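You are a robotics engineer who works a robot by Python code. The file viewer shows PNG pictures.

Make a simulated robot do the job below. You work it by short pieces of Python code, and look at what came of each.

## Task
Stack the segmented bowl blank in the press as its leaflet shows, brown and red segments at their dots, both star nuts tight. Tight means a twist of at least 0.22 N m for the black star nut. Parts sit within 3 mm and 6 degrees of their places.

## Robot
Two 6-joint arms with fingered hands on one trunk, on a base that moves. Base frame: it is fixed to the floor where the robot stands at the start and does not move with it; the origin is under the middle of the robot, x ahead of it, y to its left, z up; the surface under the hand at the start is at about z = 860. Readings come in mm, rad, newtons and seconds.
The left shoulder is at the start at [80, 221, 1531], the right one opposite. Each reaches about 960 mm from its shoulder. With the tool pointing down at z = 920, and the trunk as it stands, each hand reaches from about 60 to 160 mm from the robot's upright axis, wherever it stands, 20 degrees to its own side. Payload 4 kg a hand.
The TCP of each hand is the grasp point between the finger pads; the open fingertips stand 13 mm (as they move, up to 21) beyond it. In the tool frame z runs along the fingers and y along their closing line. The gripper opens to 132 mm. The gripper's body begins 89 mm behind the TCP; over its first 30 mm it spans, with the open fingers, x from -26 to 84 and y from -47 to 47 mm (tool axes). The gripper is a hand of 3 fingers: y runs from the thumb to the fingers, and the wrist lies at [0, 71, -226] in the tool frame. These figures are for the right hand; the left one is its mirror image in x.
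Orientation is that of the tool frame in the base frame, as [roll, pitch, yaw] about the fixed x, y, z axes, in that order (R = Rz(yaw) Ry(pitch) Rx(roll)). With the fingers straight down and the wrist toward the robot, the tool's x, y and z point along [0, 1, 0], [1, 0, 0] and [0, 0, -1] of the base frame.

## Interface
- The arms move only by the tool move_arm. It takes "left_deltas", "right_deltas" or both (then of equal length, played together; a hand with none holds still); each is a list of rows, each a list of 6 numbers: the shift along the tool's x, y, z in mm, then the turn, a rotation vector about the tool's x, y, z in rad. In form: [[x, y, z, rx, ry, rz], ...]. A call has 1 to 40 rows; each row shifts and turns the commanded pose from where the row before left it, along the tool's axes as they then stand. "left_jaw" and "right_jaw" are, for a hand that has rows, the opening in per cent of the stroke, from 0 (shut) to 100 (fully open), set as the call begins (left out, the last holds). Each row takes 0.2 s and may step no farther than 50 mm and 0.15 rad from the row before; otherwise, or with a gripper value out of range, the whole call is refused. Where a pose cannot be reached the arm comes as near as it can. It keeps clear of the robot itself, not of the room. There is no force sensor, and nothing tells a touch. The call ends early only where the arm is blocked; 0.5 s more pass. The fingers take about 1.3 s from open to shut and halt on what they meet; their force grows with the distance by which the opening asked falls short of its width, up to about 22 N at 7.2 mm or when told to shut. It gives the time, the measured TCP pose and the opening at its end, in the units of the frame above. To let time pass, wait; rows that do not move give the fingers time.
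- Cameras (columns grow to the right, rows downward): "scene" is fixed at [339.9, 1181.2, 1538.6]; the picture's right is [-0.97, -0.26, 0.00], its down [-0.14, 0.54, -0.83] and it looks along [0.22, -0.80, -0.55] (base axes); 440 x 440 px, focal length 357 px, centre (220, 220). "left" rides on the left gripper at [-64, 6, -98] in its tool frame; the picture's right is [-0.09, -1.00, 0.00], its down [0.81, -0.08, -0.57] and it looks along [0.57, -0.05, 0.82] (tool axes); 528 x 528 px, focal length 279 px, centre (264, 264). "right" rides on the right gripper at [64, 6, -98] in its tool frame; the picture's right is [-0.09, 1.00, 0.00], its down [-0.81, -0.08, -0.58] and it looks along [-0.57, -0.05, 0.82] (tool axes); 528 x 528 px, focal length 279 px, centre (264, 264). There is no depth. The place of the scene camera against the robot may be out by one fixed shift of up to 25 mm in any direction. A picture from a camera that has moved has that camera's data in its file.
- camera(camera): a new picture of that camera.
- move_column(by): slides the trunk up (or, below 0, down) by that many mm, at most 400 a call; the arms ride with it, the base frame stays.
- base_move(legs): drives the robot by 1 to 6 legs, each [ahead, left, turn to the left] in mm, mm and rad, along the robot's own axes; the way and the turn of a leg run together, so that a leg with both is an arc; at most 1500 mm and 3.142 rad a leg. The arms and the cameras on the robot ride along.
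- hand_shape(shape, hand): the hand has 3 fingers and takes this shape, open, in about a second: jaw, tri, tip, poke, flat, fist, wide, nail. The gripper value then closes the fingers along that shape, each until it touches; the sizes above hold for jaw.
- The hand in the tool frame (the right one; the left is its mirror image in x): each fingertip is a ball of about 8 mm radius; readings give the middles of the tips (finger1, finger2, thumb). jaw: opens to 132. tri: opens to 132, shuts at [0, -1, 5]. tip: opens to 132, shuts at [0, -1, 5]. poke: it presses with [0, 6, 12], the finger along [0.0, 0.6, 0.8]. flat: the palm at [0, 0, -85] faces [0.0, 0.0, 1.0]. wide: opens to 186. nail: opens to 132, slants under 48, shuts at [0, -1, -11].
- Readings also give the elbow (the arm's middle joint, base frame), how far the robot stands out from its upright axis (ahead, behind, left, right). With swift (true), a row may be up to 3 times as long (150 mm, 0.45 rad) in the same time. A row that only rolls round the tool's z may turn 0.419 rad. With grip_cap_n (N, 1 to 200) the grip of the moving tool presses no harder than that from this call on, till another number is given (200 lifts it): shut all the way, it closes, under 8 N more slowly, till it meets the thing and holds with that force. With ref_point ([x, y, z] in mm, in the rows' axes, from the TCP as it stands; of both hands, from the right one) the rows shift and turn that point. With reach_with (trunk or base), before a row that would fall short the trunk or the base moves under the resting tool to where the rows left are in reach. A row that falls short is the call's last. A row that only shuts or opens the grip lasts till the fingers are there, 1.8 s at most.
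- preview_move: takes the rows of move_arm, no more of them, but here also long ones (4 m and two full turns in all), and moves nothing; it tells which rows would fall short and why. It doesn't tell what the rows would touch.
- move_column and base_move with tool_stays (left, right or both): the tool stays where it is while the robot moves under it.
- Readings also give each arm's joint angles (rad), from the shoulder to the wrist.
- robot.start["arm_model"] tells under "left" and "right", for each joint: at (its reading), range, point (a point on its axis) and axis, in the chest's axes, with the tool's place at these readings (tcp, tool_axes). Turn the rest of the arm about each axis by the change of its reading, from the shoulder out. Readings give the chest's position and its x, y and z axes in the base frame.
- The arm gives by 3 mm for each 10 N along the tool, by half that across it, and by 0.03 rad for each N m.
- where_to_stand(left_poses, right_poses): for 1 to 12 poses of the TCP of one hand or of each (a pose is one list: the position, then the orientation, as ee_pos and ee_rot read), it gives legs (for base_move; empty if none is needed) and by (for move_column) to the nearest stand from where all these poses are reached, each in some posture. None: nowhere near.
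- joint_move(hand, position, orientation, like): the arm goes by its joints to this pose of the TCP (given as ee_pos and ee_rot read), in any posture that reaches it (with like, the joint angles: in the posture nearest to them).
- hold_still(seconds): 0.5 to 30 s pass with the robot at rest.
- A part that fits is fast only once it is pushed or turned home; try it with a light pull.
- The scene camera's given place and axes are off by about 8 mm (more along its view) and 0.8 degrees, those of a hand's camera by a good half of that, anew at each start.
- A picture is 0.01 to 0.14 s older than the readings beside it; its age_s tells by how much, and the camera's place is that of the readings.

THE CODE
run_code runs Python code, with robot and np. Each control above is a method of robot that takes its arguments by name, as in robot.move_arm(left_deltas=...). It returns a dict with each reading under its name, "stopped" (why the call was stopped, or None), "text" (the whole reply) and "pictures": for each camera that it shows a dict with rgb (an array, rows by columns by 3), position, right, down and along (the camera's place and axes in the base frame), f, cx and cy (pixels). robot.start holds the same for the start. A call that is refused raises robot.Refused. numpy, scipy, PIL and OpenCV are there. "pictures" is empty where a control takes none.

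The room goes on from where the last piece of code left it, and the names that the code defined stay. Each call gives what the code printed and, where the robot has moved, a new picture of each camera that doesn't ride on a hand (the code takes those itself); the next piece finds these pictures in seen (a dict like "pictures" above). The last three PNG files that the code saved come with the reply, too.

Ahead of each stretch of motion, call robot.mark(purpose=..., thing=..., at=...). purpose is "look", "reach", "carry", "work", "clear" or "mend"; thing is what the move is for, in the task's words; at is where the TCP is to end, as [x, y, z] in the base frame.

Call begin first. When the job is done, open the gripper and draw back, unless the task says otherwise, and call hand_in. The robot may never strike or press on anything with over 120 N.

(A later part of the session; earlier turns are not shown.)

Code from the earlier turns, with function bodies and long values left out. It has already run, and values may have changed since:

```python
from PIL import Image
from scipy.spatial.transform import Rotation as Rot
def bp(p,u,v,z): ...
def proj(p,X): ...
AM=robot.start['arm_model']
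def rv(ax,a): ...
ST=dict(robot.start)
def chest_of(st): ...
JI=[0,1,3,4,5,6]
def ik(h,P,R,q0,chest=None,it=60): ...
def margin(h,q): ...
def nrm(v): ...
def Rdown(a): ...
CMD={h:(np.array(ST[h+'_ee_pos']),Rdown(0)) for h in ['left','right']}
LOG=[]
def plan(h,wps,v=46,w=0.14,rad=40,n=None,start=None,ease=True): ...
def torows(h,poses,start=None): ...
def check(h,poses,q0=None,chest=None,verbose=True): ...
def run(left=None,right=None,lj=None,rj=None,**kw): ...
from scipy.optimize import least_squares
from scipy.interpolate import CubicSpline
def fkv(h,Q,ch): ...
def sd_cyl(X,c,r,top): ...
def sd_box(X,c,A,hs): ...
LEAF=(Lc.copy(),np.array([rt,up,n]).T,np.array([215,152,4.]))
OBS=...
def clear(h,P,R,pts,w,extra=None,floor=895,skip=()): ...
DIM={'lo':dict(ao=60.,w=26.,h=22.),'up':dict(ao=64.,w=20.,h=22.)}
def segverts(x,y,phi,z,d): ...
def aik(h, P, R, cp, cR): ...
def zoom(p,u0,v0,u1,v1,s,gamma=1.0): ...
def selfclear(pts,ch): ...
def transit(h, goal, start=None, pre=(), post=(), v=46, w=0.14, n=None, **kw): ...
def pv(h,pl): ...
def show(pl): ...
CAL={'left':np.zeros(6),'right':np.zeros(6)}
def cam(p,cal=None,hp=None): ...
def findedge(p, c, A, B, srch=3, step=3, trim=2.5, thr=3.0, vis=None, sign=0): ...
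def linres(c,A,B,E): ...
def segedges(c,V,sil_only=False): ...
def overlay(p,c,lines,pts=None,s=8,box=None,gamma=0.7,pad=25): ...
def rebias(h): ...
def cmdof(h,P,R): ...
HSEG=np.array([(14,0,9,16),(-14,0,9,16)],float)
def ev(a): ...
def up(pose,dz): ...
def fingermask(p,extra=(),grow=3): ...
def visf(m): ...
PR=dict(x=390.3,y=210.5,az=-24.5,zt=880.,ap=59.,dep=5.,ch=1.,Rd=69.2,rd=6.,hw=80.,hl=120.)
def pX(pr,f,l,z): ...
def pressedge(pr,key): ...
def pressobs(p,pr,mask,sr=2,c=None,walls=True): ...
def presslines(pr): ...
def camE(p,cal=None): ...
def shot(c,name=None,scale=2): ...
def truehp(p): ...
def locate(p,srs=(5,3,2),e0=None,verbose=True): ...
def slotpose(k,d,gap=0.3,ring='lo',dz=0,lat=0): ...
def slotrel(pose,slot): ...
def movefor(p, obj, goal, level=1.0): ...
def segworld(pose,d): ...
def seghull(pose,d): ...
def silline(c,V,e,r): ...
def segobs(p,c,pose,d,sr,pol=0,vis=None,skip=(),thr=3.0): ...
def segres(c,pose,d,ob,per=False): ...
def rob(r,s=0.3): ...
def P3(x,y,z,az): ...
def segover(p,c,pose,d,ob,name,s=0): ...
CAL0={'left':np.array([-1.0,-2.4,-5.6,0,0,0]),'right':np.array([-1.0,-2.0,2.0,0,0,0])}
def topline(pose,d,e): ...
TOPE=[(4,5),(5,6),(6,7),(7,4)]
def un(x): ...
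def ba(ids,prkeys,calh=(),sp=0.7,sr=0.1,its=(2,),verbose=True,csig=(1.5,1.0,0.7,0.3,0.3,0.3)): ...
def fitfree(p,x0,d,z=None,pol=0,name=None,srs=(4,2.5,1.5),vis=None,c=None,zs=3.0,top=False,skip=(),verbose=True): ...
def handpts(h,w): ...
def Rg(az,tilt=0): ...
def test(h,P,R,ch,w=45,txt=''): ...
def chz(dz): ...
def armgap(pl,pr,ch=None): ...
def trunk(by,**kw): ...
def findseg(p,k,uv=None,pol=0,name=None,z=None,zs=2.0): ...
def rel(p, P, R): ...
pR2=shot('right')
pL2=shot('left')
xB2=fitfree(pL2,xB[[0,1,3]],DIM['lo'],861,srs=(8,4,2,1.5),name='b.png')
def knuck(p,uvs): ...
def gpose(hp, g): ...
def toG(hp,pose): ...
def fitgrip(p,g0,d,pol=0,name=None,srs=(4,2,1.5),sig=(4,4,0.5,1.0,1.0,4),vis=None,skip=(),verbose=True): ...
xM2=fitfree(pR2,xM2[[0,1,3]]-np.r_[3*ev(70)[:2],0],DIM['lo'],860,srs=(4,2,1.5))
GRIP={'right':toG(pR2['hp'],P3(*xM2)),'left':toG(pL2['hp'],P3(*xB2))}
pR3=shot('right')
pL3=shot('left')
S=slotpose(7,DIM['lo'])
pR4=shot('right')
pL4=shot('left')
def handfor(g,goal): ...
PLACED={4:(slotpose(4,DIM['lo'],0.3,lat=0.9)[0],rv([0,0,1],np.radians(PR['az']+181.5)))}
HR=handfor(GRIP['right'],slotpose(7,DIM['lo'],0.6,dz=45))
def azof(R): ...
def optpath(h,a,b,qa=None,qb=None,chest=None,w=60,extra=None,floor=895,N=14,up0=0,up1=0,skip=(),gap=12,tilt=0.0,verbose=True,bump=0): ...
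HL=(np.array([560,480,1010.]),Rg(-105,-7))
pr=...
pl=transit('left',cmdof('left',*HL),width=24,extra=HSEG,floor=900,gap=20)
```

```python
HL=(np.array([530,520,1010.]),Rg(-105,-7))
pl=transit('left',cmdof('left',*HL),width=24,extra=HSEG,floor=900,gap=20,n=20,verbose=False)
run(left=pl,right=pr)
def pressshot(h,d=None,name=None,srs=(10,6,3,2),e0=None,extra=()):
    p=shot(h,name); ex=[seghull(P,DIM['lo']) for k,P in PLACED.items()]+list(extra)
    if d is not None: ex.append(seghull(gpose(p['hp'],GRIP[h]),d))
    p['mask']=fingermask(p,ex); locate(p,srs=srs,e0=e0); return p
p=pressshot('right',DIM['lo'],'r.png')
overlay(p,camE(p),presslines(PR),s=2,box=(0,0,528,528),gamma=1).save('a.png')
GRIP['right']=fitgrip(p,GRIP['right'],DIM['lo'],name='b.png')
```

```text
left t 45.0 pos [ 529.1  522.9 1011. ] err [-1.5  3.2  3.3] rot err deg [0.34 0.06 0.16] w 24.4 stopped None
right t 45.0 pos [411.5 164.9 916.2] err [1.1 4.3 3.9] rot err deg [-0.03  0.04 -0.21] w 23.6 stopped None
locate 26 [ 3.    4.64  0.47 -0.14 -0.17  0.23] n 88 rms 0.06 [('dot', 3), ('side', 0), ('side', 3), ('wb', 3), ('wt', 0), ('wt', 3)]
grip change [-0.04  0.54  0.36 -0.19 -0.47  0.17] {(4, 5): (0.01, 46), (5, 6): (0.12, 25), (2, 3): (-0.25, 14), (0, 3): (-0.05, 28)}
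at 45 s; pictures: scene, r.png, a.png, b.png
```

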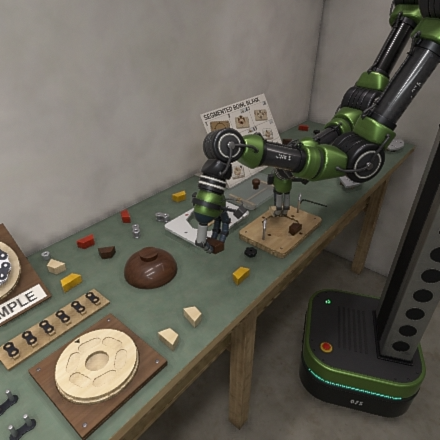

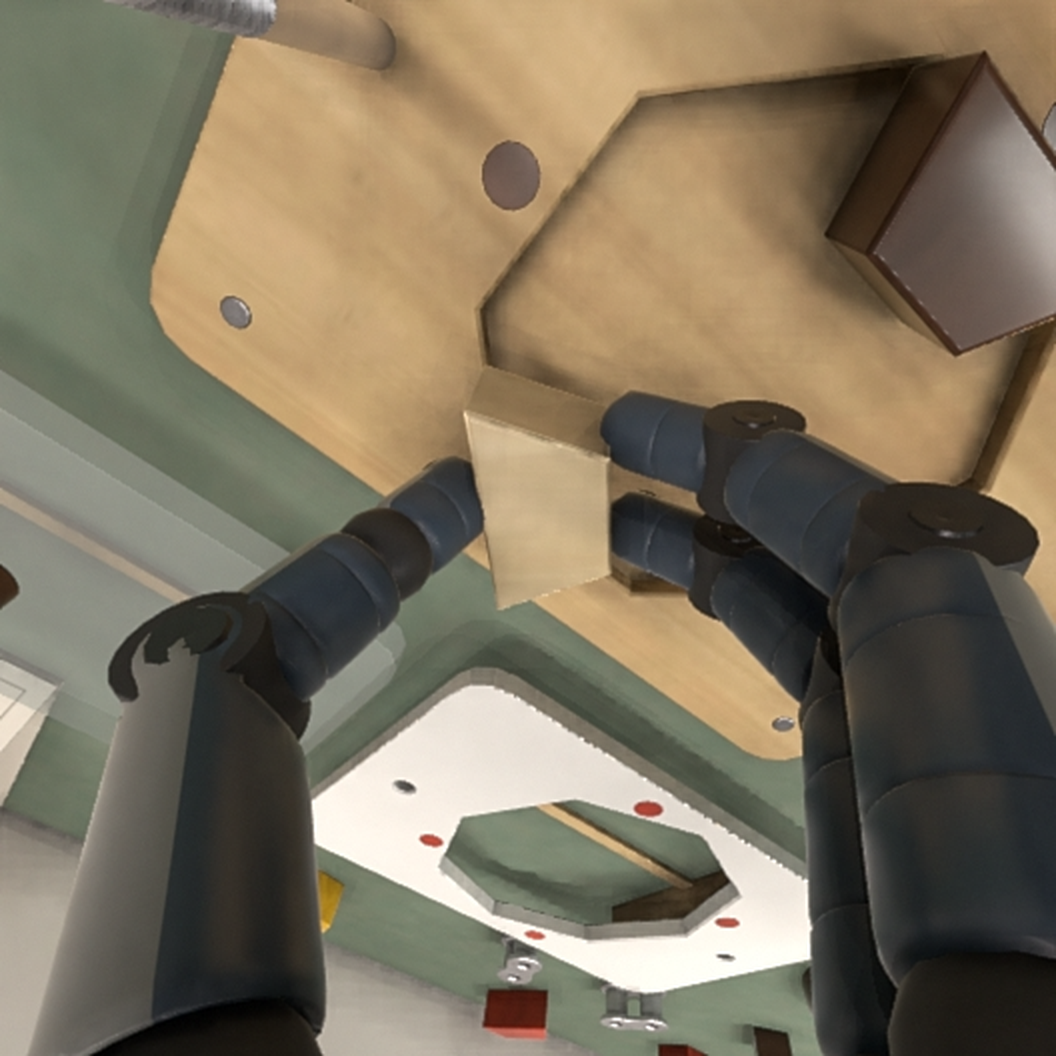

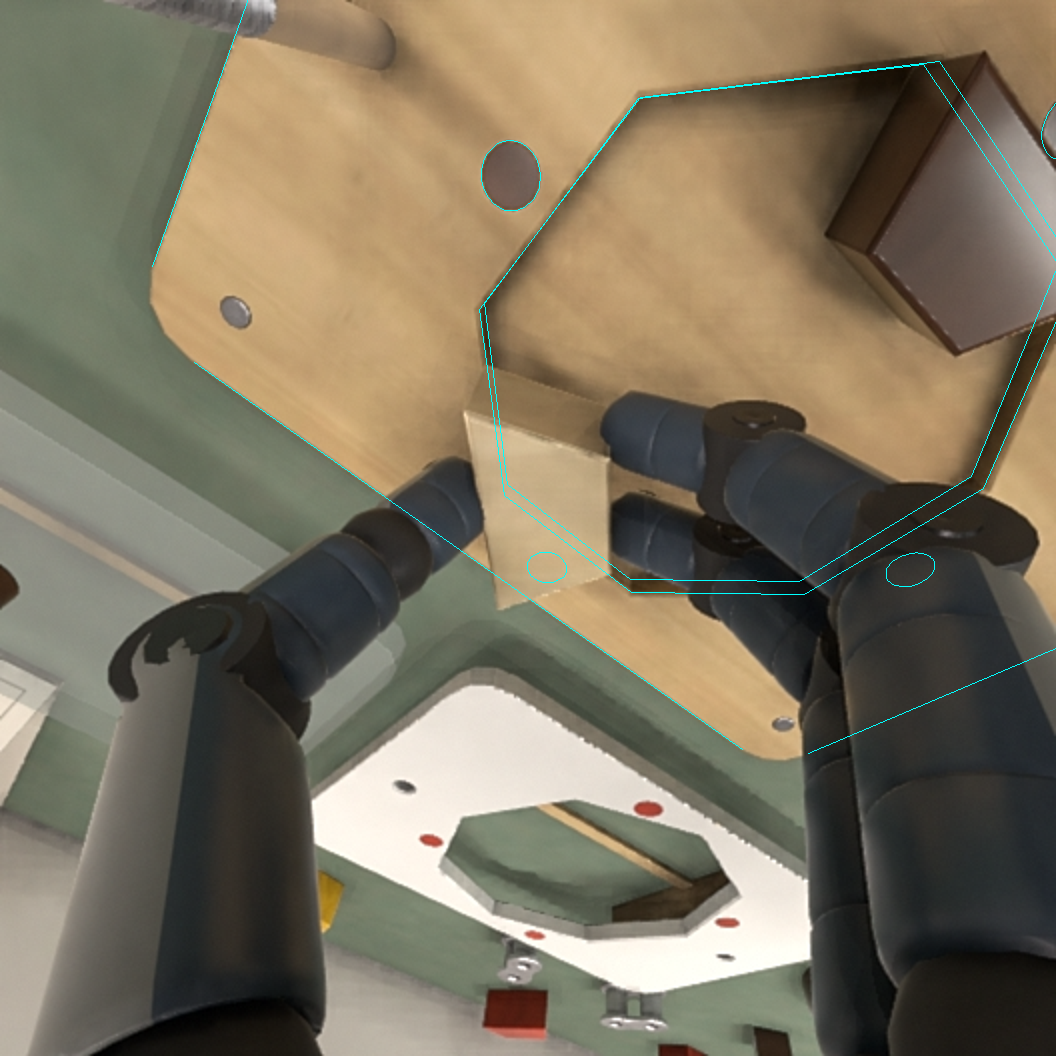

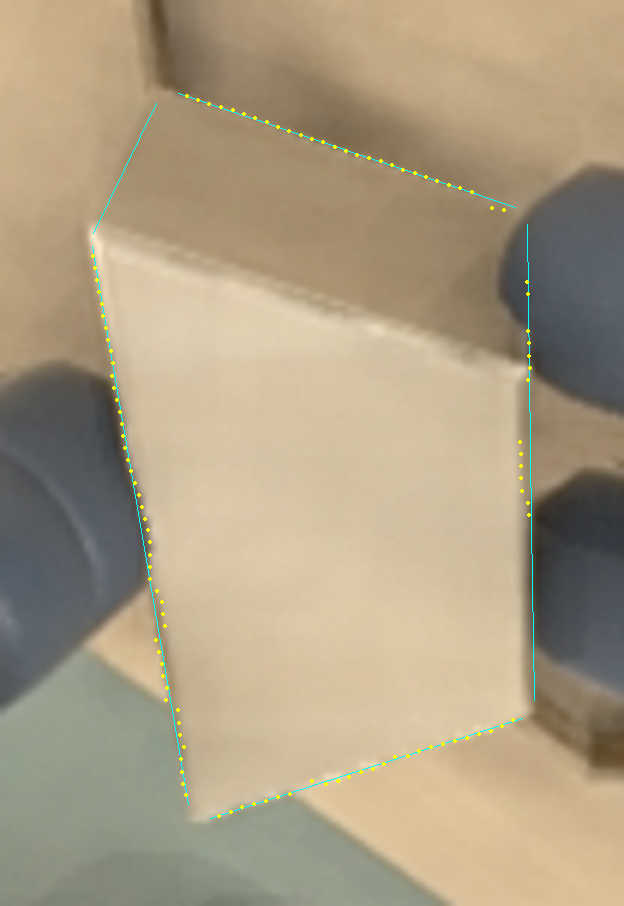

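```python
c=camE(LOG[17])
for i,uv in [(17,(976/2,43/2)),(17,(471/2,588/2)),(26,(235.5/2,311.5/2)),(26,(783/2,724/2))]:
    X=bp(camE(LOG[i]),*uv,PR['zt']+0.5)-pX(PR,0,0,0); print('screw',round(X@ev(PR['az']),1),round(X@ev(PR['az']+90),1))
_po=pressobs
def pressobs(p,pr,mask,sr=2,c=None,walls=True):
    c=c or cam(p); ob=_po(p,pr,mask,sr,c,walls); vf=visf(mask)
    if walls:
        for k in range(8):
            A,B=pressedge(pr,('wt',k)); nn=-ev(pr['az']+45*k); dd=c['position']-(A+B)/2
            if dd@nn/dd[2]<0.02:
                (a_,b_),zz=proj(c,np.array([A,B]))
                if zz.min()<25: continue
                t=b_-a_; so=np.sign(np.array([-t[1],t[0]])@(a_-proj(c,(A+B)/2+nn*5)[0]))
                E=findedge(p,c,A,B,1.5,4,trim=5,vis=vf,thr=8,sign=so)
                if len(E)>2: ob.append((('wt',k),E))
    return ob
locate(p,srs=(2,2)); print({k:np.median(linres(camE(p),*pressedge(PR,k),E)).round(2) for k,E in p['ob'] if k[0]!='dot'})
pi=[17,26]; x0=np.r_[59.2,25.9,24.8,PLACED[4][0][:2],PR['az']+181.5]; zf=PR['zt']-PR['dep']
def un(x): return dict(ao=x[0],w=x[1],h=x[2],r=1.3),P3(x[3],x[4],zf,x[5])
for sr in (3,2,1.5):
    dd,ps=un(x0); obs=[segobs(LOG[i],camE(LOG[i]),ps,dd,sr,pol=1) for i in pi]
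    x0=least_squares(lambda x:np.concatenate([rob(segres(camE(LOG[i]),un(x)[1],un(x)[0],o)) for i,o in zip(pi,obs)]),x0).x
dd,ps=un(x0); print(dd,slotrel(ps,slotpose(4,dd,0)),[segres(camE(LOG[i]),ps,dd,o,True) for i,o in zip(pi,obs)])
c_=camE(p); V=segworld(ps,dd); H=seghull(ps,dd)
overlay(p,c_,[silline(c_,V,e,dd['r']) for e in segedges(c_,V,True)]+[topline(ps,dd,e) for e in TOPE]+[H[[4,7]]-[0,0,dd['r']],H[[6,7]]-[0,0,dd['r']],H[[3,7]]],np.vstack([E[:,1:3] for e,E in obs[1]]),s=0,pad=12).save('a.png')
print(slotrel(gpose(truehp(p),GRIP['right']),slotpose(7,DIM['lo'],0)))
```

```text
screw 64.1 104.1
screw -64.4 -102.9
screw 63.8 -104.0
screw 64.1 103.5
locate 26 [ 3.14  4.68  0.46 -0.17 -0.09  0.2 ] n 119 rms 0.14 [('dot', 3), ('side', 0), ('side', 3), ('wb', 3), ('wt', 0), ('wt', 1), ('wt', 3), ('wt', 6)]
{('side', 0): np.float64(0.03), ('side', 3): np.float64(0.05), ('wt', 0): np.float64(-0.17), ('wt', 1): np.float64(0.25), ('wb', 3): np.float64(-0.0), ('wt', 3): np.float64(0.03), ('wt', 6): np.float64(0.16)}
{'ao': np.float64(59.08091806441918), 'w': np.float64(25.91170775360882), 'h': np.float64(24.490436643578647), 'r': 1.3} [-0.62  1.16  0.    0.    0.    1.61] [{(4, 5): (0.28, 30), (5, 6): (0.34, 14), (6, 7): (-0.13, 17), (0, 3): (0.01, 17)}, {(4, 5): (-0.11, 24), (4, 7): (-0.1, 21), (1, 2): (-0.02, 42), (2, 3): (0.05, 27)}]
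[-3.42  6.89 21.12 -0.34 -0.73  0.2 ]
at 45 s; pictures: a.png
```

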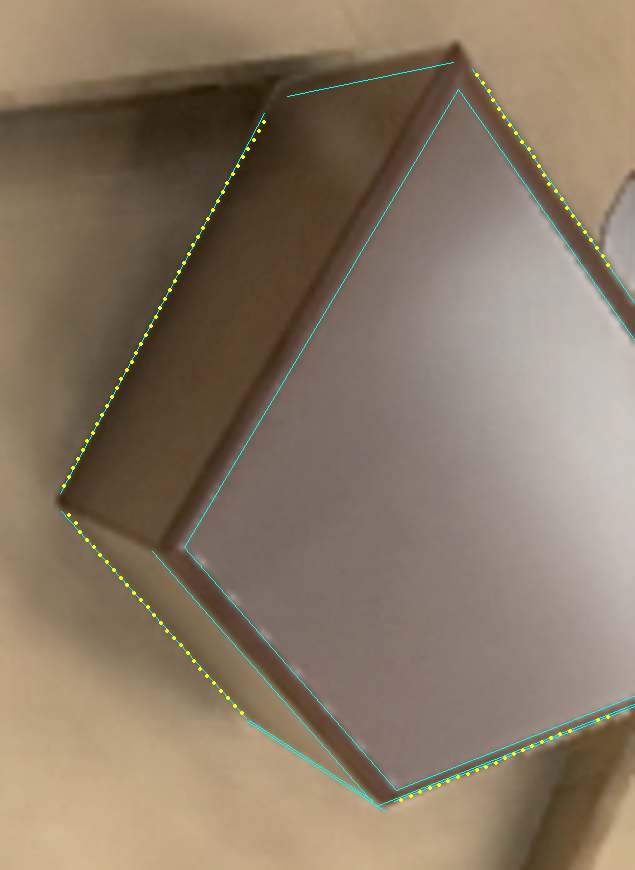

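```python
DIM['lo']=dict(ao=59.1,w=25.9,h=24.5,r=1.3); PLACED[4]=ps
def state(h,k,d,slot=None,name=None,pol=0,e0=None,srs=(5,3,2),**kw):
    last=[q for q in LOG if q['cam']==h and 'ob' in q][-1]
    p=pressshot(h,d,None,srs=srs,e0=last['e'] if e0 is None else e0)
    GRIP[h]=fitgrip(p,GRIP[h],d,pol=pol,name=name,**kw)
    print('  in slot',k,'out,lat,z,tilts,yaw',slotrel(gpose(truehp(p),GRIP[h]),slot or slotpose(k,d,0)),'chest',ST['chest axes'][2]); return p
def lower(h,p,goal,via=10,v=8):
    G=movefor(p,gpose(truehp(p),GRIP[h]),goal)
    run(**{h:plan(h,[up(G,via)+(4,14),G+(0,v)])})
print(ST['chest axes'][2])
lower('right',p,slotpose(7,DIM['lo'],0.45,dz=0.0))
p=state('right',7,DIM['lo'],name='b.png'); zoom(p,190,130,360,320,6,0.9).save('a.png')
```

```text
[0.0023, 0.0018, 1.0]
right t 46.2 pos [404.3 159.4 895.7] err [-0.7  4.2  4.5] rot err deg [-0.19 -0.15  0.11] w 23.7 stopped None
locate 27 [ 3.66  4.8   0.18 -0.26 -0.15  0.21] n 179 rms 0.15 [('dot', 0), ('dot', 3), ('side', 0), ('side', 3), ('wb', 0), ('wb', 1), ('wb', 3), ('wt', 0), ('wt', 1), ('wt', 3), ('wt', 5), ('wt', 6)]
grip change [-0.31  1.33  0.31  0.71  0.69 -0.08] {(4, 5): (0.1, 46), (5, 6): (-0.02, 26), (2, 3): (0.33, 20), (0, 3): (0.01, 28)}
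  in slot 7 out,lat,z,tilts,yaw [-2.11  1.48  1.37  0.94  0.47  0.21] chest [0.0016, 0.0019, 1.0]
at 46 s; pictures: scene, b.png, a.png
```

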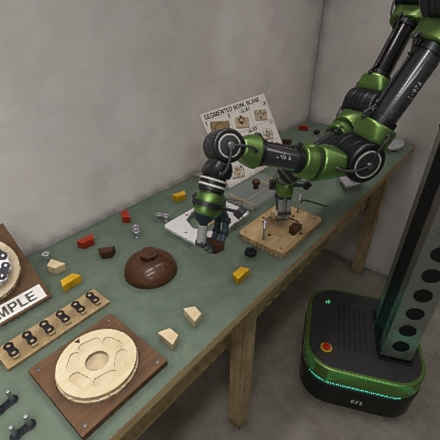

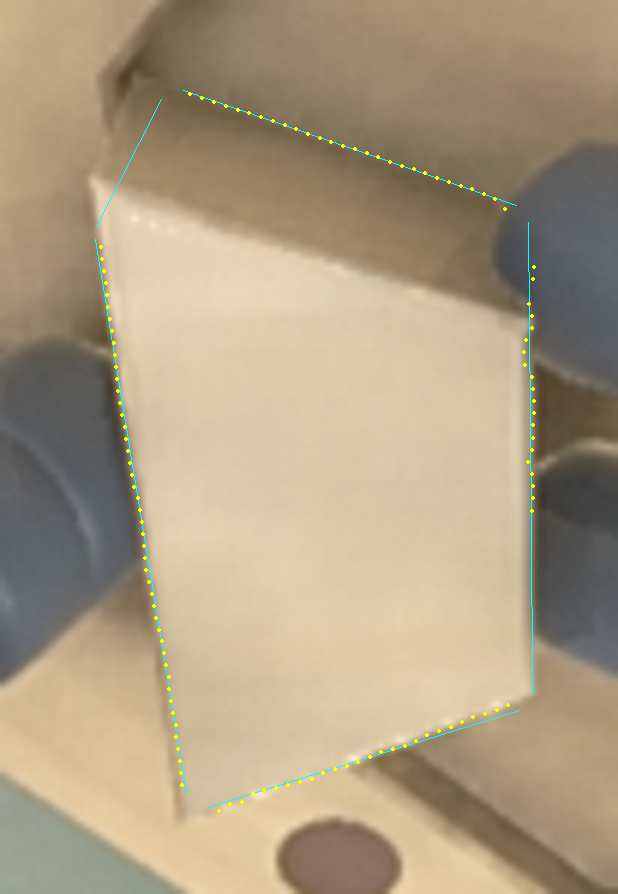

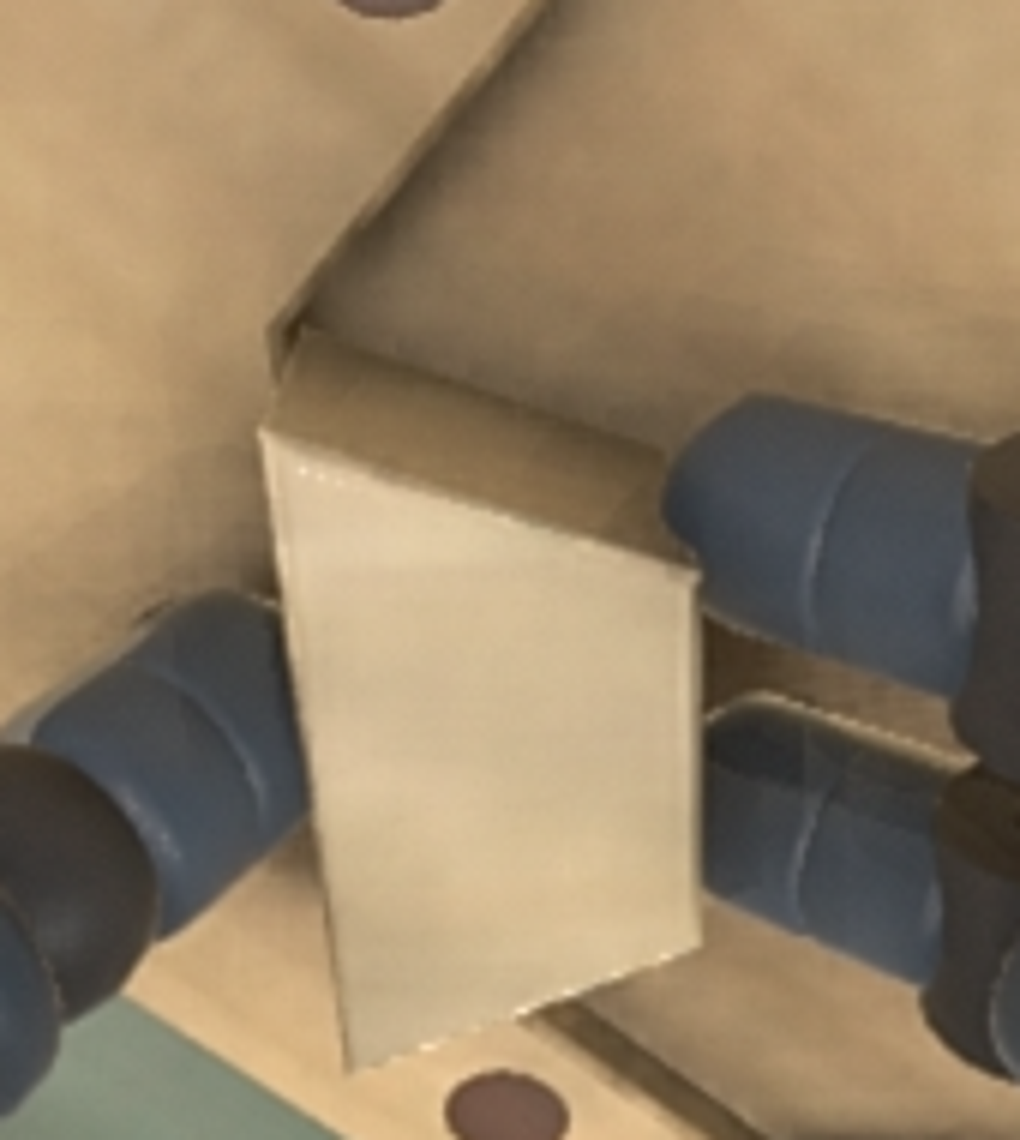

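```python
def inedges(c,pose,d):
    V=segworld(pose,d); al=segedges(c,V); si=segedges(c,V,True); out=[]
    for e in al:
        if e in si or e[0]<4: continue
        A,B=V[e[0]],V[e[1]]; z=pose[1][:,2]; o=nrm(np.cross(B-A,z)); o=o*np.sign(o@(A-V.mean(0))); out.append((e,o))
    return out
def inline(pose,d,e):
    V=segworld(pose,d); A,B=V[e[0]],V[e[1]]; z=pose[1][:,2]; o=nrm(np.cross(B-A,z)); o=o*np.sign(o@(A-V.mean(0))); nn=nrm(o*0.85+z*0.5)
    return A+nn*d['r'],B+nn*d['r']
def manual(p,pose,d,pts,sig=(5,5,3,15,15,8)):
    # pts: {vertex of the sharp hull: pixel}
    c=camE(p); ctr=pose[0]+pose[1]@[0,0,17]
    def ps(y): R=pose[1]@Rot.from_rotvec(np.radians(y[3:])).as_matrix(); return ctr+pose[1]@y[:3]-R@[0,0,17],R
    def res(y):
        H=ps(y)[0]+(segverts(0,0,0,0,d)+np.r_[[[0,0,0.9]]*4,[[0,0,-0.9]]*4])@ps(y)[1].T
        return np.r_[np.concatenate([proj(c,H[k])[0]-uv for k,uv in pts.items()])/0.6,y/np.array(sig)]
    s=least_squares(res,np.zeros(6)); print('manual',s.x.round(2),s.fun[:-6].round(1)); return ps(s.x)
pose=gpose(truehp(p),GRIP['right']); print(proj(camE(p),seghull(pose,DIM['lo']))[0].round())
z6=lambda u,v:np.array([190+u/6,130+v/6])
pm=manual(p,pose,DIM['lo'],{4:z6(260,428),5:z6(346,1073),6:z6(702,942),7:z6(701,573),0:z6(303,326)})
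print(slotrel(pm,slotpose(7,DIM['lo'],0)))
print((seghull(pm,DIM['lo'])[:4]-slotpose(7,DIM['lo'],0)[0])@slotpose(7,DIM['lo'],0)[1])
p0=LOG[26]; pose0=gpose(truehp(p0),GRIP['right'])
zoom(p0,190,130,360,320,6,0.9).save('a.png')
print(truehp(p)[0]-truehp(p0)[0],p['cmd'][0]-p0['cmd'][0],ST['right_fingertips'],p0['st']['right_fingertips'])
```

```text
[[245. 185.]
 [257. 276.]
 [307. 259.]
 [306. 206.]
 [232. 208.]
 [249. 309.]
 [307. 291.]
 [306. 233.]]
manual [ 0.35 -1.52  0.55  3.78 -4.9  -0.66] [-0.1 -0.   0.2  0.1 -0.3 -0.2  0.2  0.   0.1  0. ]
[-0.29  1.07  2.    4.73 -4.42 -0.51]
[[ 12.485 -23.481   0.963]
 [ 12.76   25.31    5.015]
 [-13.122  14.929   2.142]
 [-13.277 -12.48   -0.134]]
[ -5.989  -4.386 -20.06 ] [ -5.432  -5.475 -21.106] [[11.7, 19.1, 5.0], [-11.7, 19.0, 5.1], [0.7, -19.2, 4.1]] [[11.7, 19.1, 5.0], [-11.7, 19.0, 5.1], [-0.5, -19.8, 3.9]]
at 46 s; pictures: a.png
```

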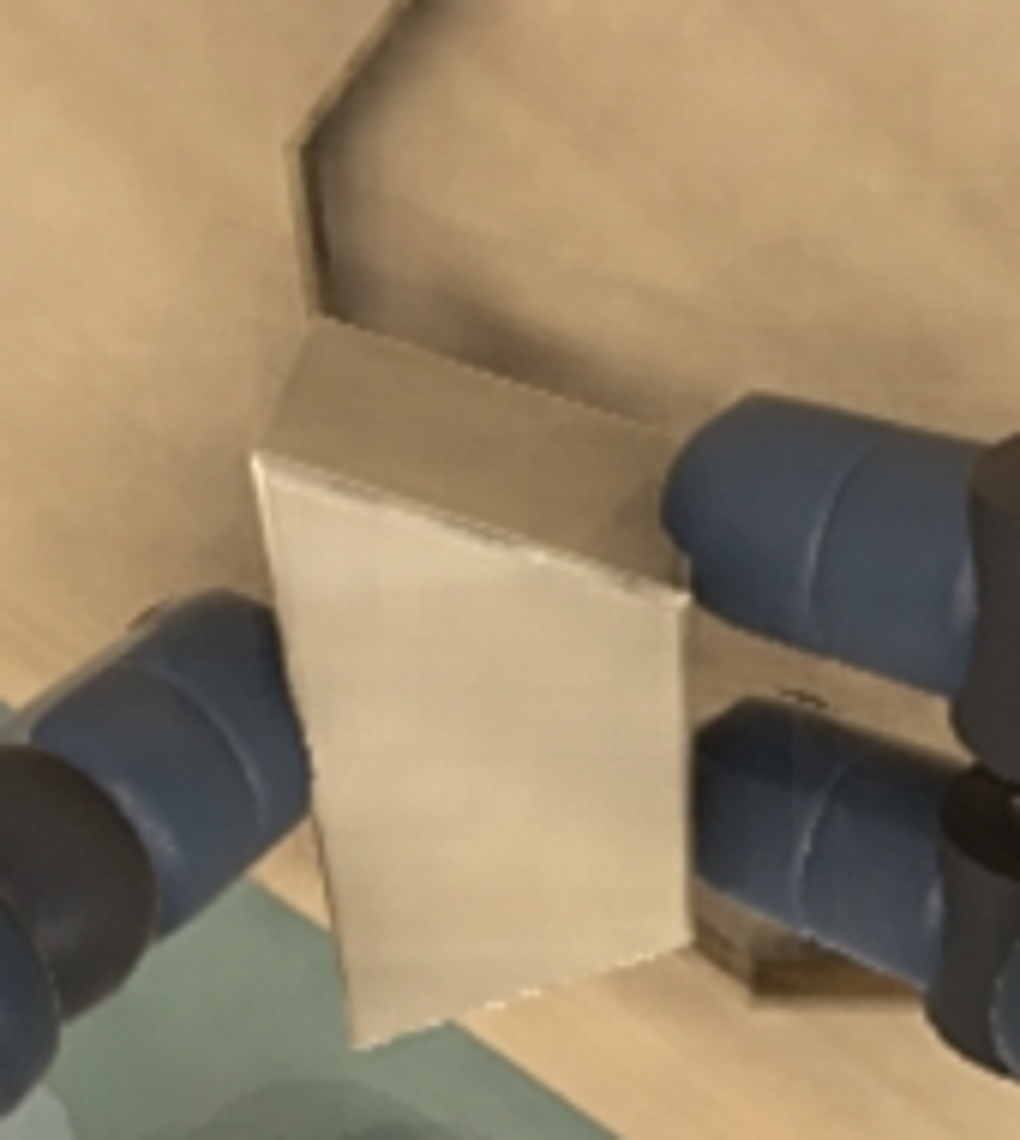

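```python
pm0=manual(p0,pose0,DIM['lo'],{4:z6(251,450),5:z6(355,1051),6:z6(693,942),7:z6(692,597),0:z6(316,314)})
S=slotpose(7,DIM['lo'],0); print(slotrel(pm0,S)); print((seghull(pm0,DIM['lo'])[:4]-S[0])@S[1])
dlt=S[1].T@(p['cmd'][0]-p0['cmd'][0]); print('commanded',dlt,(seghull(pm0,DIM['lo'])[:4]-S[0])@S[1]+dlt)
W=Image.new('RGB',(1500,950))
for j,(pp,ps) in enumerate([(p0,pm0),(p,pm)]):
    c_=camE(pp); H=ps[0]+(segverts(0,0,0,0,DIM['lo'])+np.r_[[[0,0,0.9]]*4,[[0,0,-0.9]]*4])@ps[1].T
    W.paste(overlay(pp,c_,[H[list(e)] for e in segedges(c_,H)],s=6,box=(215,165,335,320),gamma=1),(j*750,0))
W.save('a.png')
```

```text
manual [ 0.36 -0.96 -0.4  -1.22 -0.49 -0.11] [-0.3 -0.  -0.6 -0.5  0.7  0.1  0.2 -0.  -0.   0.5]
[-3.44  7.11 21.02 -0.84 -0.54  0.01]
[[  9.511 -17.363  21.497]
 [  9.507  31.592  20.776]
 [-16.391  20.86   20.691]
 [-16.389  -6.641  21.096]]
commanded [  3.23   -7.003 -21.106] [[ 12.741 -24.366   0.391]
 [ 12.737  24.589  -0.33 ]
 [-13.161  13.857  -0.414]
 [-13.159 -13.644  -0.01 ]]
at 46 s; pictures: a.png
```

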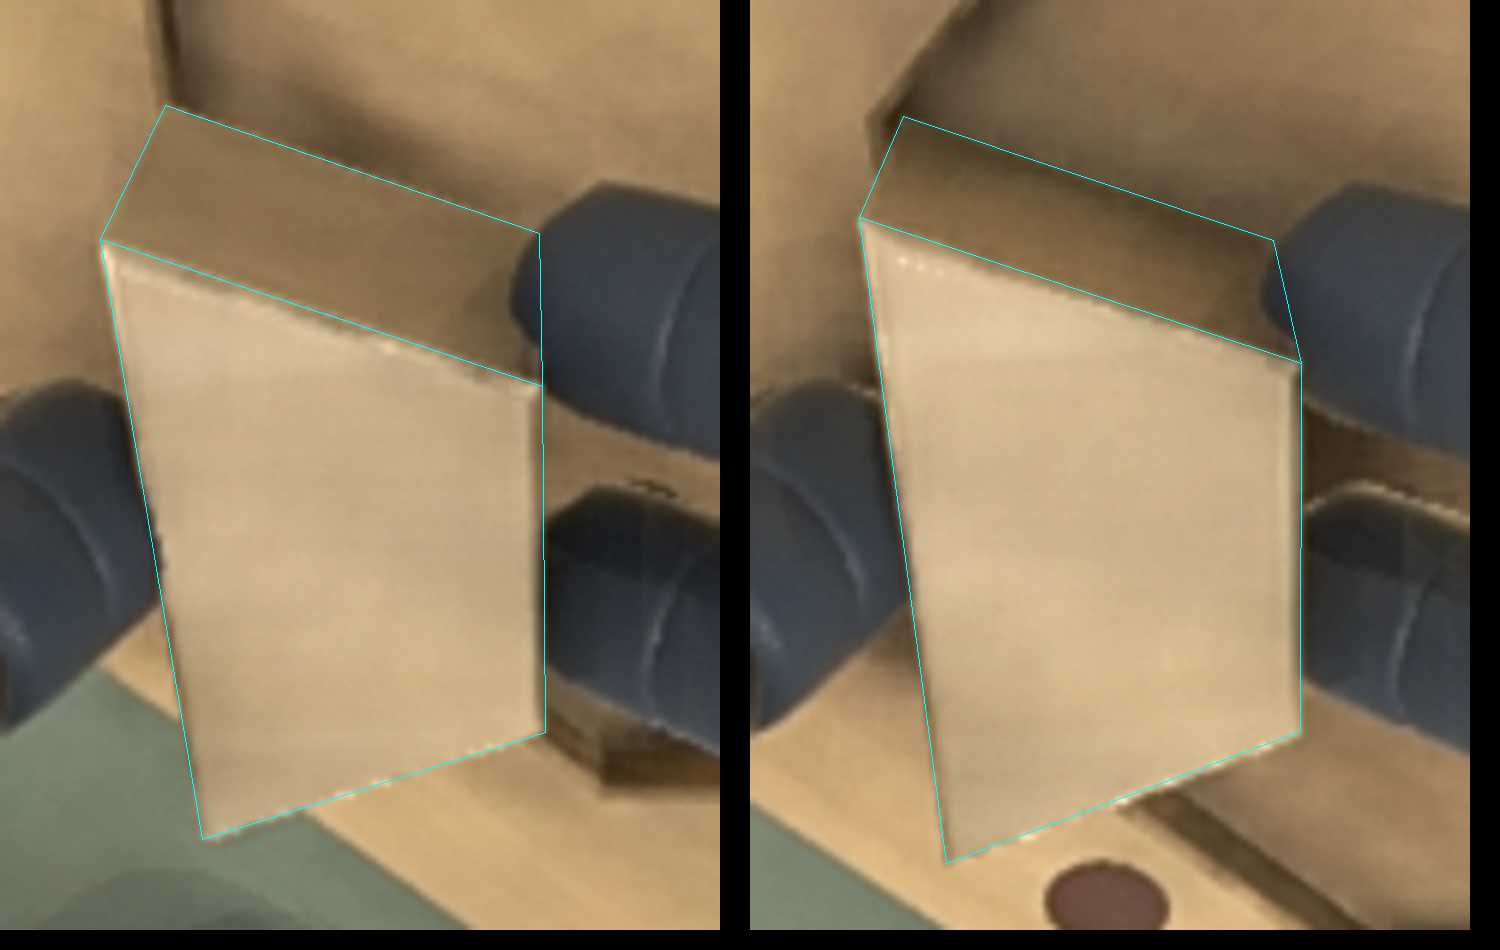

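```python
GRIP['right']=toG(truehp(p),pm)
robot.mark(purpose='mend',thing='pale segment',at=[404.,159.,896.])
S=slotpose(7,DIM['lo'],0)
G0=(CMD['right'][0]+S[1]@[-1.6,-1.3,1.3],CMD['right'][1])
# the hand is held 1.2 mm in and 1 mm up by the contact: start from where it would be unloaded
pu=dict(p); pu['cmd']=(p['cmd'][0]+np.array([-0.56,1.09,1.05]),p['cmd'][1])
G=movefor(pu,pm,slotpose(7,DIM['lo'],0.7,dz=0.2)); check('right',[G0,G])
run(right=[G0]+plan('right',[G],start=G0,n=2))
p=state('right',7,DIM['lo'],name='b.png',sig=(4,4,0.7,3,3,4)); zoom(p,190,130,360,320,6,0.9).save('a.png')
```

```text
right n 2 min margin [0.86 1.63 0.79 2.23 0.15 1.97] max dq 0.08 err 0.0001 end q [-0.96  0.54  0.    0.83 -0.56 -1.84 -1.03]
right t 47.2 pos [405.6 159.7 896. ] err [0.3 4.3 5.4] rot err deg [0.02 0.03 0.32] w 23.6 stopped None
locate 28 [ 3.94  4.49  0.81 -0.26  0.06  0.17] n 153 rms 0.09 [('dot', 0), ('side', 0), ('side', 3), ('wb', 0), ('wb', 1), ('wb', 3), ('wt', 0), ('wt', 1), ('wt', 3), ('wt', 6)]
grip change [-0.07  0.05  0.26 -0.81  2.14  0.74] {(4, 5): (-0.02, 48), (5, 6): (0.09, 27), (6, 7): (-0.18, 28), (0, 3): (-0.09, 27)}
  in slot 7 out,lat,z,tilts,yaw [-2.1  -0.5   1.07 -1.2   2.33  0.8 ] chest [0.0022, 0.0017, 1.0]
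at 47 s; pictures: scene, b.png, a.png
```

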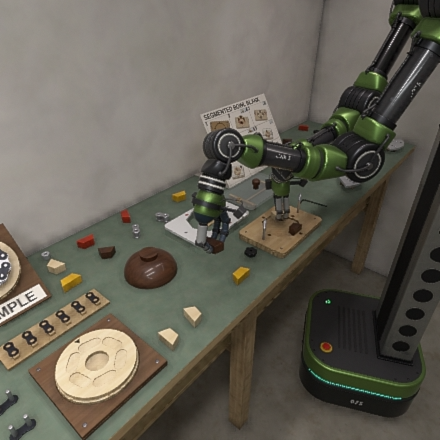

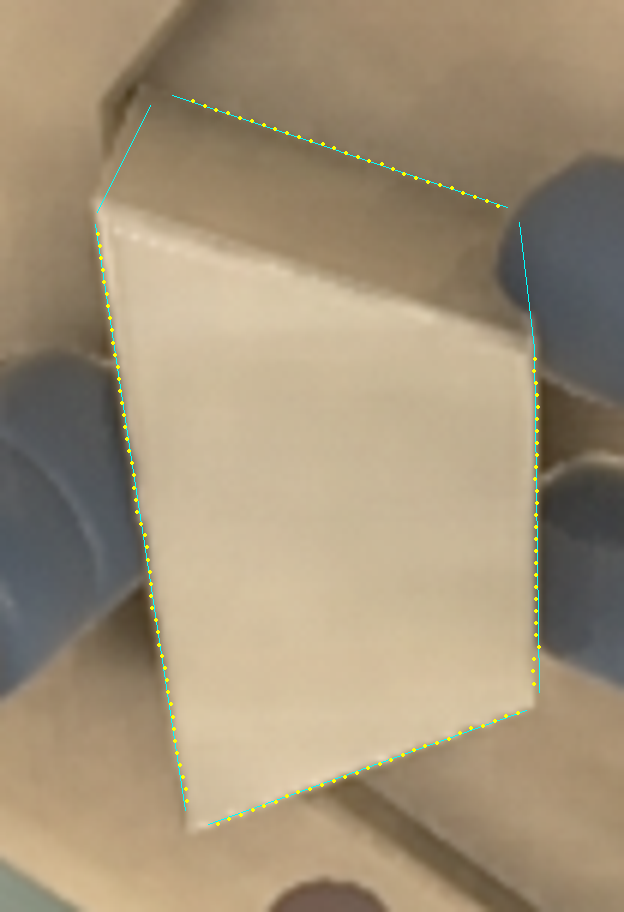

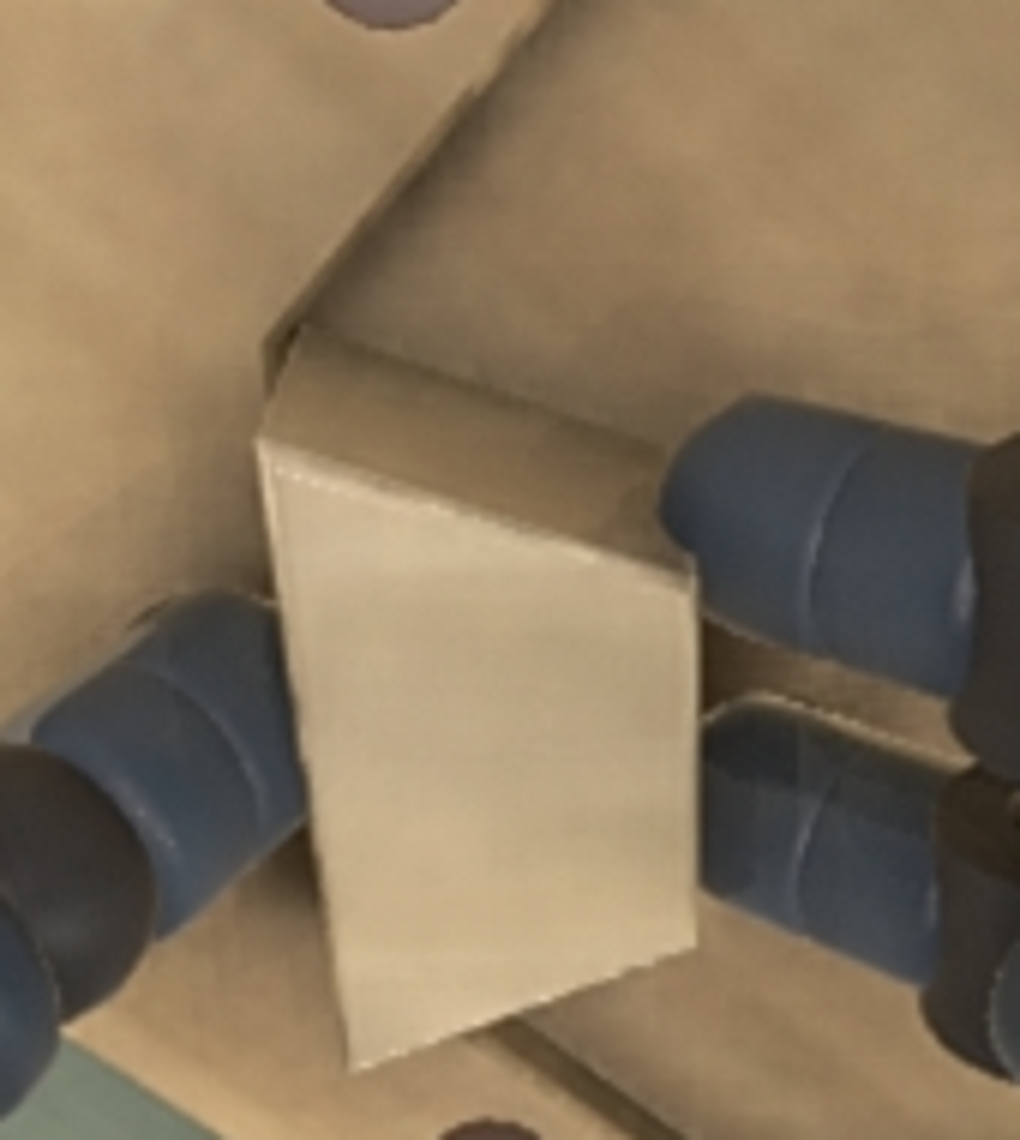

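```python
def eline(c,pose,d,e):
    if e[0]=='v':
        H=seghull(pose,d); i=e[1]; z=pose[1][:,2]; inw=nrm(H[:4].mean(0)-H[i])*0.3
        return H[i]+z*d['r']*1.5+inw,H[i+4]-z*d['r']*1.5+inw
    if e[0]=='i':
        H=seghull(pose,d); z=pose[1][:,2]; return H[e[1]]-z*d['r']*0.8,H[e[2]]-z*d['r']*0.8
    return silline(c,segworld(pose,d),e,d['r'])
def segobs(p,c,pose,d,sr,pol=0,vis=None,skip=(),thr=3.0,inner=True):
    V=segworld(pose,d); ob=[]; ctr=proj(c,V.mean(0))[0]; si=segedges(c,V,True)
    for e in segedges(c,V):
        s_=sr; po=pol; tr=1.5
        if e[1]-e[0]==4:
            if e not in si or not inner: continue
            k=('v',e[0]); s_=min(sr,2); tr=1
        elif e not in si:
            if not inner: continue
            k=('i',)+e; s_=min(sr,2); po=0; tr=4
            other=[x for x in si if x==(e[0]-4,e[1]-4)]
            if other:
                A,B=eline(c,pose,d,k); A2,B2=eline(c,pose,d,other[0])
                if abs(linres(c,A,B,np.c_[0,proj(c,(A2+B2)/2)[0][None]])[0])<5: continue
        else: k=e
        if k in skip: continue
        A,B=eline(c,pose,d,k); (a_,b_),_=proj(c,np.array([A,B])); t=b_-a_; so=np.sign(np.array([-t[1],t[0]])@(a_-ctr))
        E=findedge(p,c,A,B,s_,2,trim=tr,vis=vis,sign=po*so,thr=thr)
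        if len(E)>=3: ob.append((k,E))
    return ob
def segres(c,pose,d,ob,per=False):
    r=[linres(c,*eline(c,pose,d,e),E) for e,E in ob]
    if per: return {''.join(map(str,e)):(round(float(np.median(x)),2),len(x)) for (e,E),x in zip(ob,r)}
    return np.concatenate([x*(0.5 if e[0]=='i' else 0.7 if e[0]=='v' else 1) for (e,E),x in zip(ob,r)]) if r else np.zeros(0)
def segover(p,c,pose,d,ob,name,s=0):
    V=segworld(pose,d); im=overlay(p,c,[eline(c,pose,d,e) for e,E in ob]+[silline(c,V,e,d['r']) for e in segedges(c,V,True) if e[1]-e[0]!=4],np.vstack([E[:,1:3] for e,E in ob]) if ob else None,s=s,pad=15)
    if name: im.save(name)
    return im
for i in (26,27,28):
    pp=LOG[i]; g_=fitgrip(pp,toG(truehp(p0),pm0) if i==26 else GRIP['right'],DIM['lo'],name='a.png' if i==28 else None,sig=(4,4,1.5,4,4,4),srs=(3,2,1.5))
    ps=gpose(truehp(pp),g_); print(i,slotrel(ps,S),((seghull(ps,DIM['lo'])[:4]-S[0])@S[1]).round(1).tolist())
GRIP['right']=g_
for i in (21,23,25): g_=fitgrip(LOG[i],GRIP['left'],DIM['lo'],name='b.png',sig=(4,4,1.5,4,4,4),srs=(3,2,1.5)); print(i,LOG[i]['cam'],np.degrees(Rot.from_matrix(gpose(LOG[i]['hp'],g_)[1]).as_euler('ZYX')))
```

```text
grip change [-0.11 -0.57  0.85 -0.34 -0.49 -0.29] {'45': (0.05, 46), '56': (0.16, 25), 'i47': (-0.04, 36), '23': (-0.07, 10), 'v2': (0.35, 13), '03': (-0.06, 28), 'v0': (-0.14, 11)}
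26 [-3.42  6.46 21.88 -1.18 -1.03 -0.28] [[9.4, -18.1, 22.6], [9.7, 30.9, 21.6], [-16.3, 20.3, 21.4], [-16.4, -7.2, 21.9]]
grip change [-0.03  0.03  0.3   0.78 -0.81 -0.73] {'45': (-0.03, 49), '56': (0.09, 27), '67': (-0.08, 26), 'i47': (0.06, 35), '03': (-0.04, 28), 'v0': (-0.2, 7), 'v3': (0.02, 4)}
27 [-0.82  1.09  2.53  4.7  -3.1  -0.46] [[12.0, -23.4, 1.2], [12.3, 25.4, 5.2], [-13.7, 14.9, 3.0], [-13.8, -12.5, 0.7]]
grip change [ 0.04  0.02  0.09 -0.7  -0.51 -0.14] {'45': (-0.1, 48), '56': (0.1, 27), '67': (-0.23, 27), 'i47': (0.04, 36), '03': (-0.1, 28), 'v0': (0.76, 9), 'v3': (0.03, 4)}
28 [-1.9  -0.68  1.16 -1.9   1.81  0.69] [[11.3, -25.0, 1.6], [10.7, 23.9, -0.1], [-15.0, 12.9, 1.1], [-14.7, -14.6, 2.0]]
grip change [ 0.74 -0.22 -0.11 -1.57  0.56 -0.08] {'45': (-0.14, 44), '56': (0.24, 25), '67': (-0.22, 24), 'i47': (0.24, 33), '03': (-0.06, 27), 'v0': (0.32, 10), 'v3': (-0.22, 10)}
21 left [-174.303    0.553   -1.334]
grip change [ 0.1  -0.13  0.63 -1.62  0.14 -0.19] {'45': (-0.08, 44), '56': (0.15, 25), '67': (-0.16, 24), 'i47': (0.11, 33), '03': (-0.05, 27), 'v0': (0.26, 10), 'v3': (-0.27, 10)}
23 left [-174.412    0.158   -1.374]
grip change [-0.01 -0.07  0.6  -1.38 -0.34 -0.18] {'45': (-0.09, 44), '56': (0.15, 25), '67': (-0.18, 25), 'i47': (0.28, 33), '03': (-0.06, 27), 'v0': (0.42, 9), 'v3': (-0.09, 10)}
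25 left [-174.313   -0.279   -0.986]
at 47 s; pictures: a.png, b.png
```

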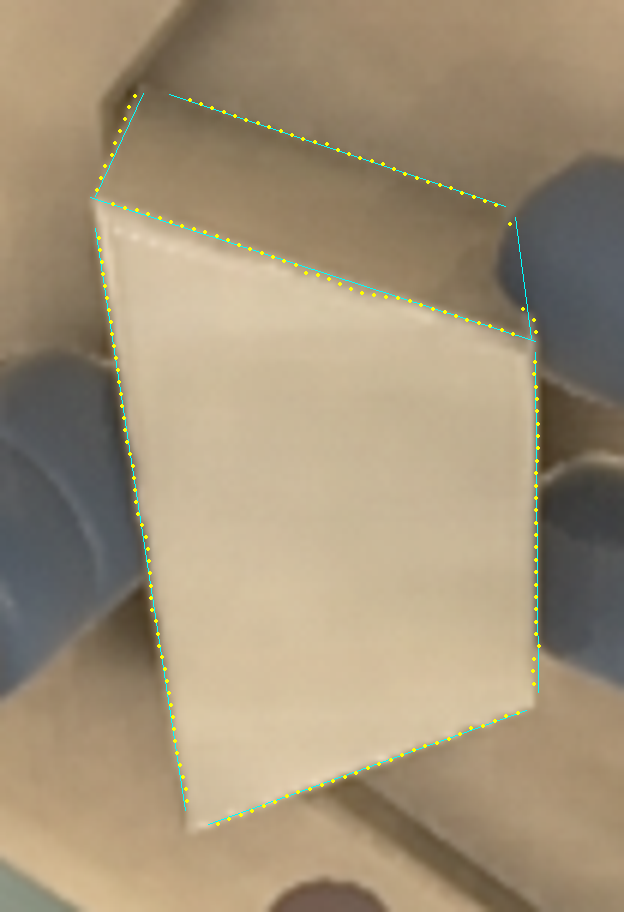

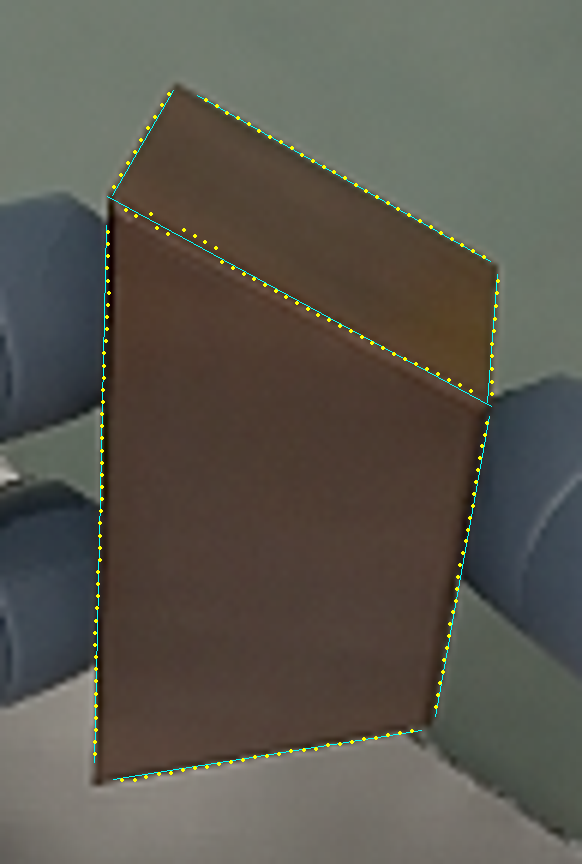

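```python
robot.mark(purpose='work',thing='pale segment',at=[406.,158.,896.])
p=LOG[28]; cur=gpose(truehp(p),GRIP['right'])
G=movefor(p,cur,slotpose(7,DIM['lo'],0.15,dz=0.5,lat=-0.1),level=0.6)
run(right=plan('right',[G],n=2)); run(right=[G],rj=36/1.32)
def after(h,k,d,z=None,pol=0,name='b.png',slot=None,store=PLACED,**kw):
    S=slot or slotpose(k,d,0); store[k]=S
    last=[q for q in LOG if q['cam']==h and 'ob' in q][-1]
    p=pressshot(h,None,None,srs=(5,3,2),e0=last['e'])
    x=fitfree(p,[S[0][0],S[0][1],np.degrees(np.arctan2(S[1][1,0],S[1][0,0]))],d,S[0][2],pol=pol,name=name,zs=0.3,srs=(4,2.5,1.5),**kw)
    store[k]=P3(*x); print('  placed',k,slotrel(store[k],S),'chest',ST['chest axes'][2]); return p
p=after('right',7,DIM['lo']); zoom(p,190,130,360,320,6,0.9).save('a.png')
```

```text
right t 47.9 pos [404.7 159.  894.9] err [-1.3  4.8  4.9] rot err deg [-0.04 -0.13 -0.11] w 23.9 stopped None
right t 49.3 pos [404.6 158.6 894.4] err [-1.4  4.4  4.4] rot err deg [-0.04 -0.13 -0.11] w 38.1 stopped None
locate 29 [ 2.78  4.22  0.81 -0.31 -0.21  0.2 ] n 142 rms 0.65 [('dot', 3), ('side', 0), ('side', 3), ('wb', 0), ('wb', 1), ('wt', 0), ('wt', 1), ('wt', 6)]
seg [409.32 164.21 875.58 -70.13] {'45': (0.03, 48), '56': (0.48, 27), '67': (-0.48, 27), 'i47': (0.31, 35), '03': (-0.36, 28), 'v0': (0.67, 9), 'v3': (-0.77, 10)}
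  placed 7 [-1.97  0.14  0.49  0.    0.   -0.59] chest [0.002, 0.002, 1.0]
at 49 s; pictures: scene, b.png, a.png
```

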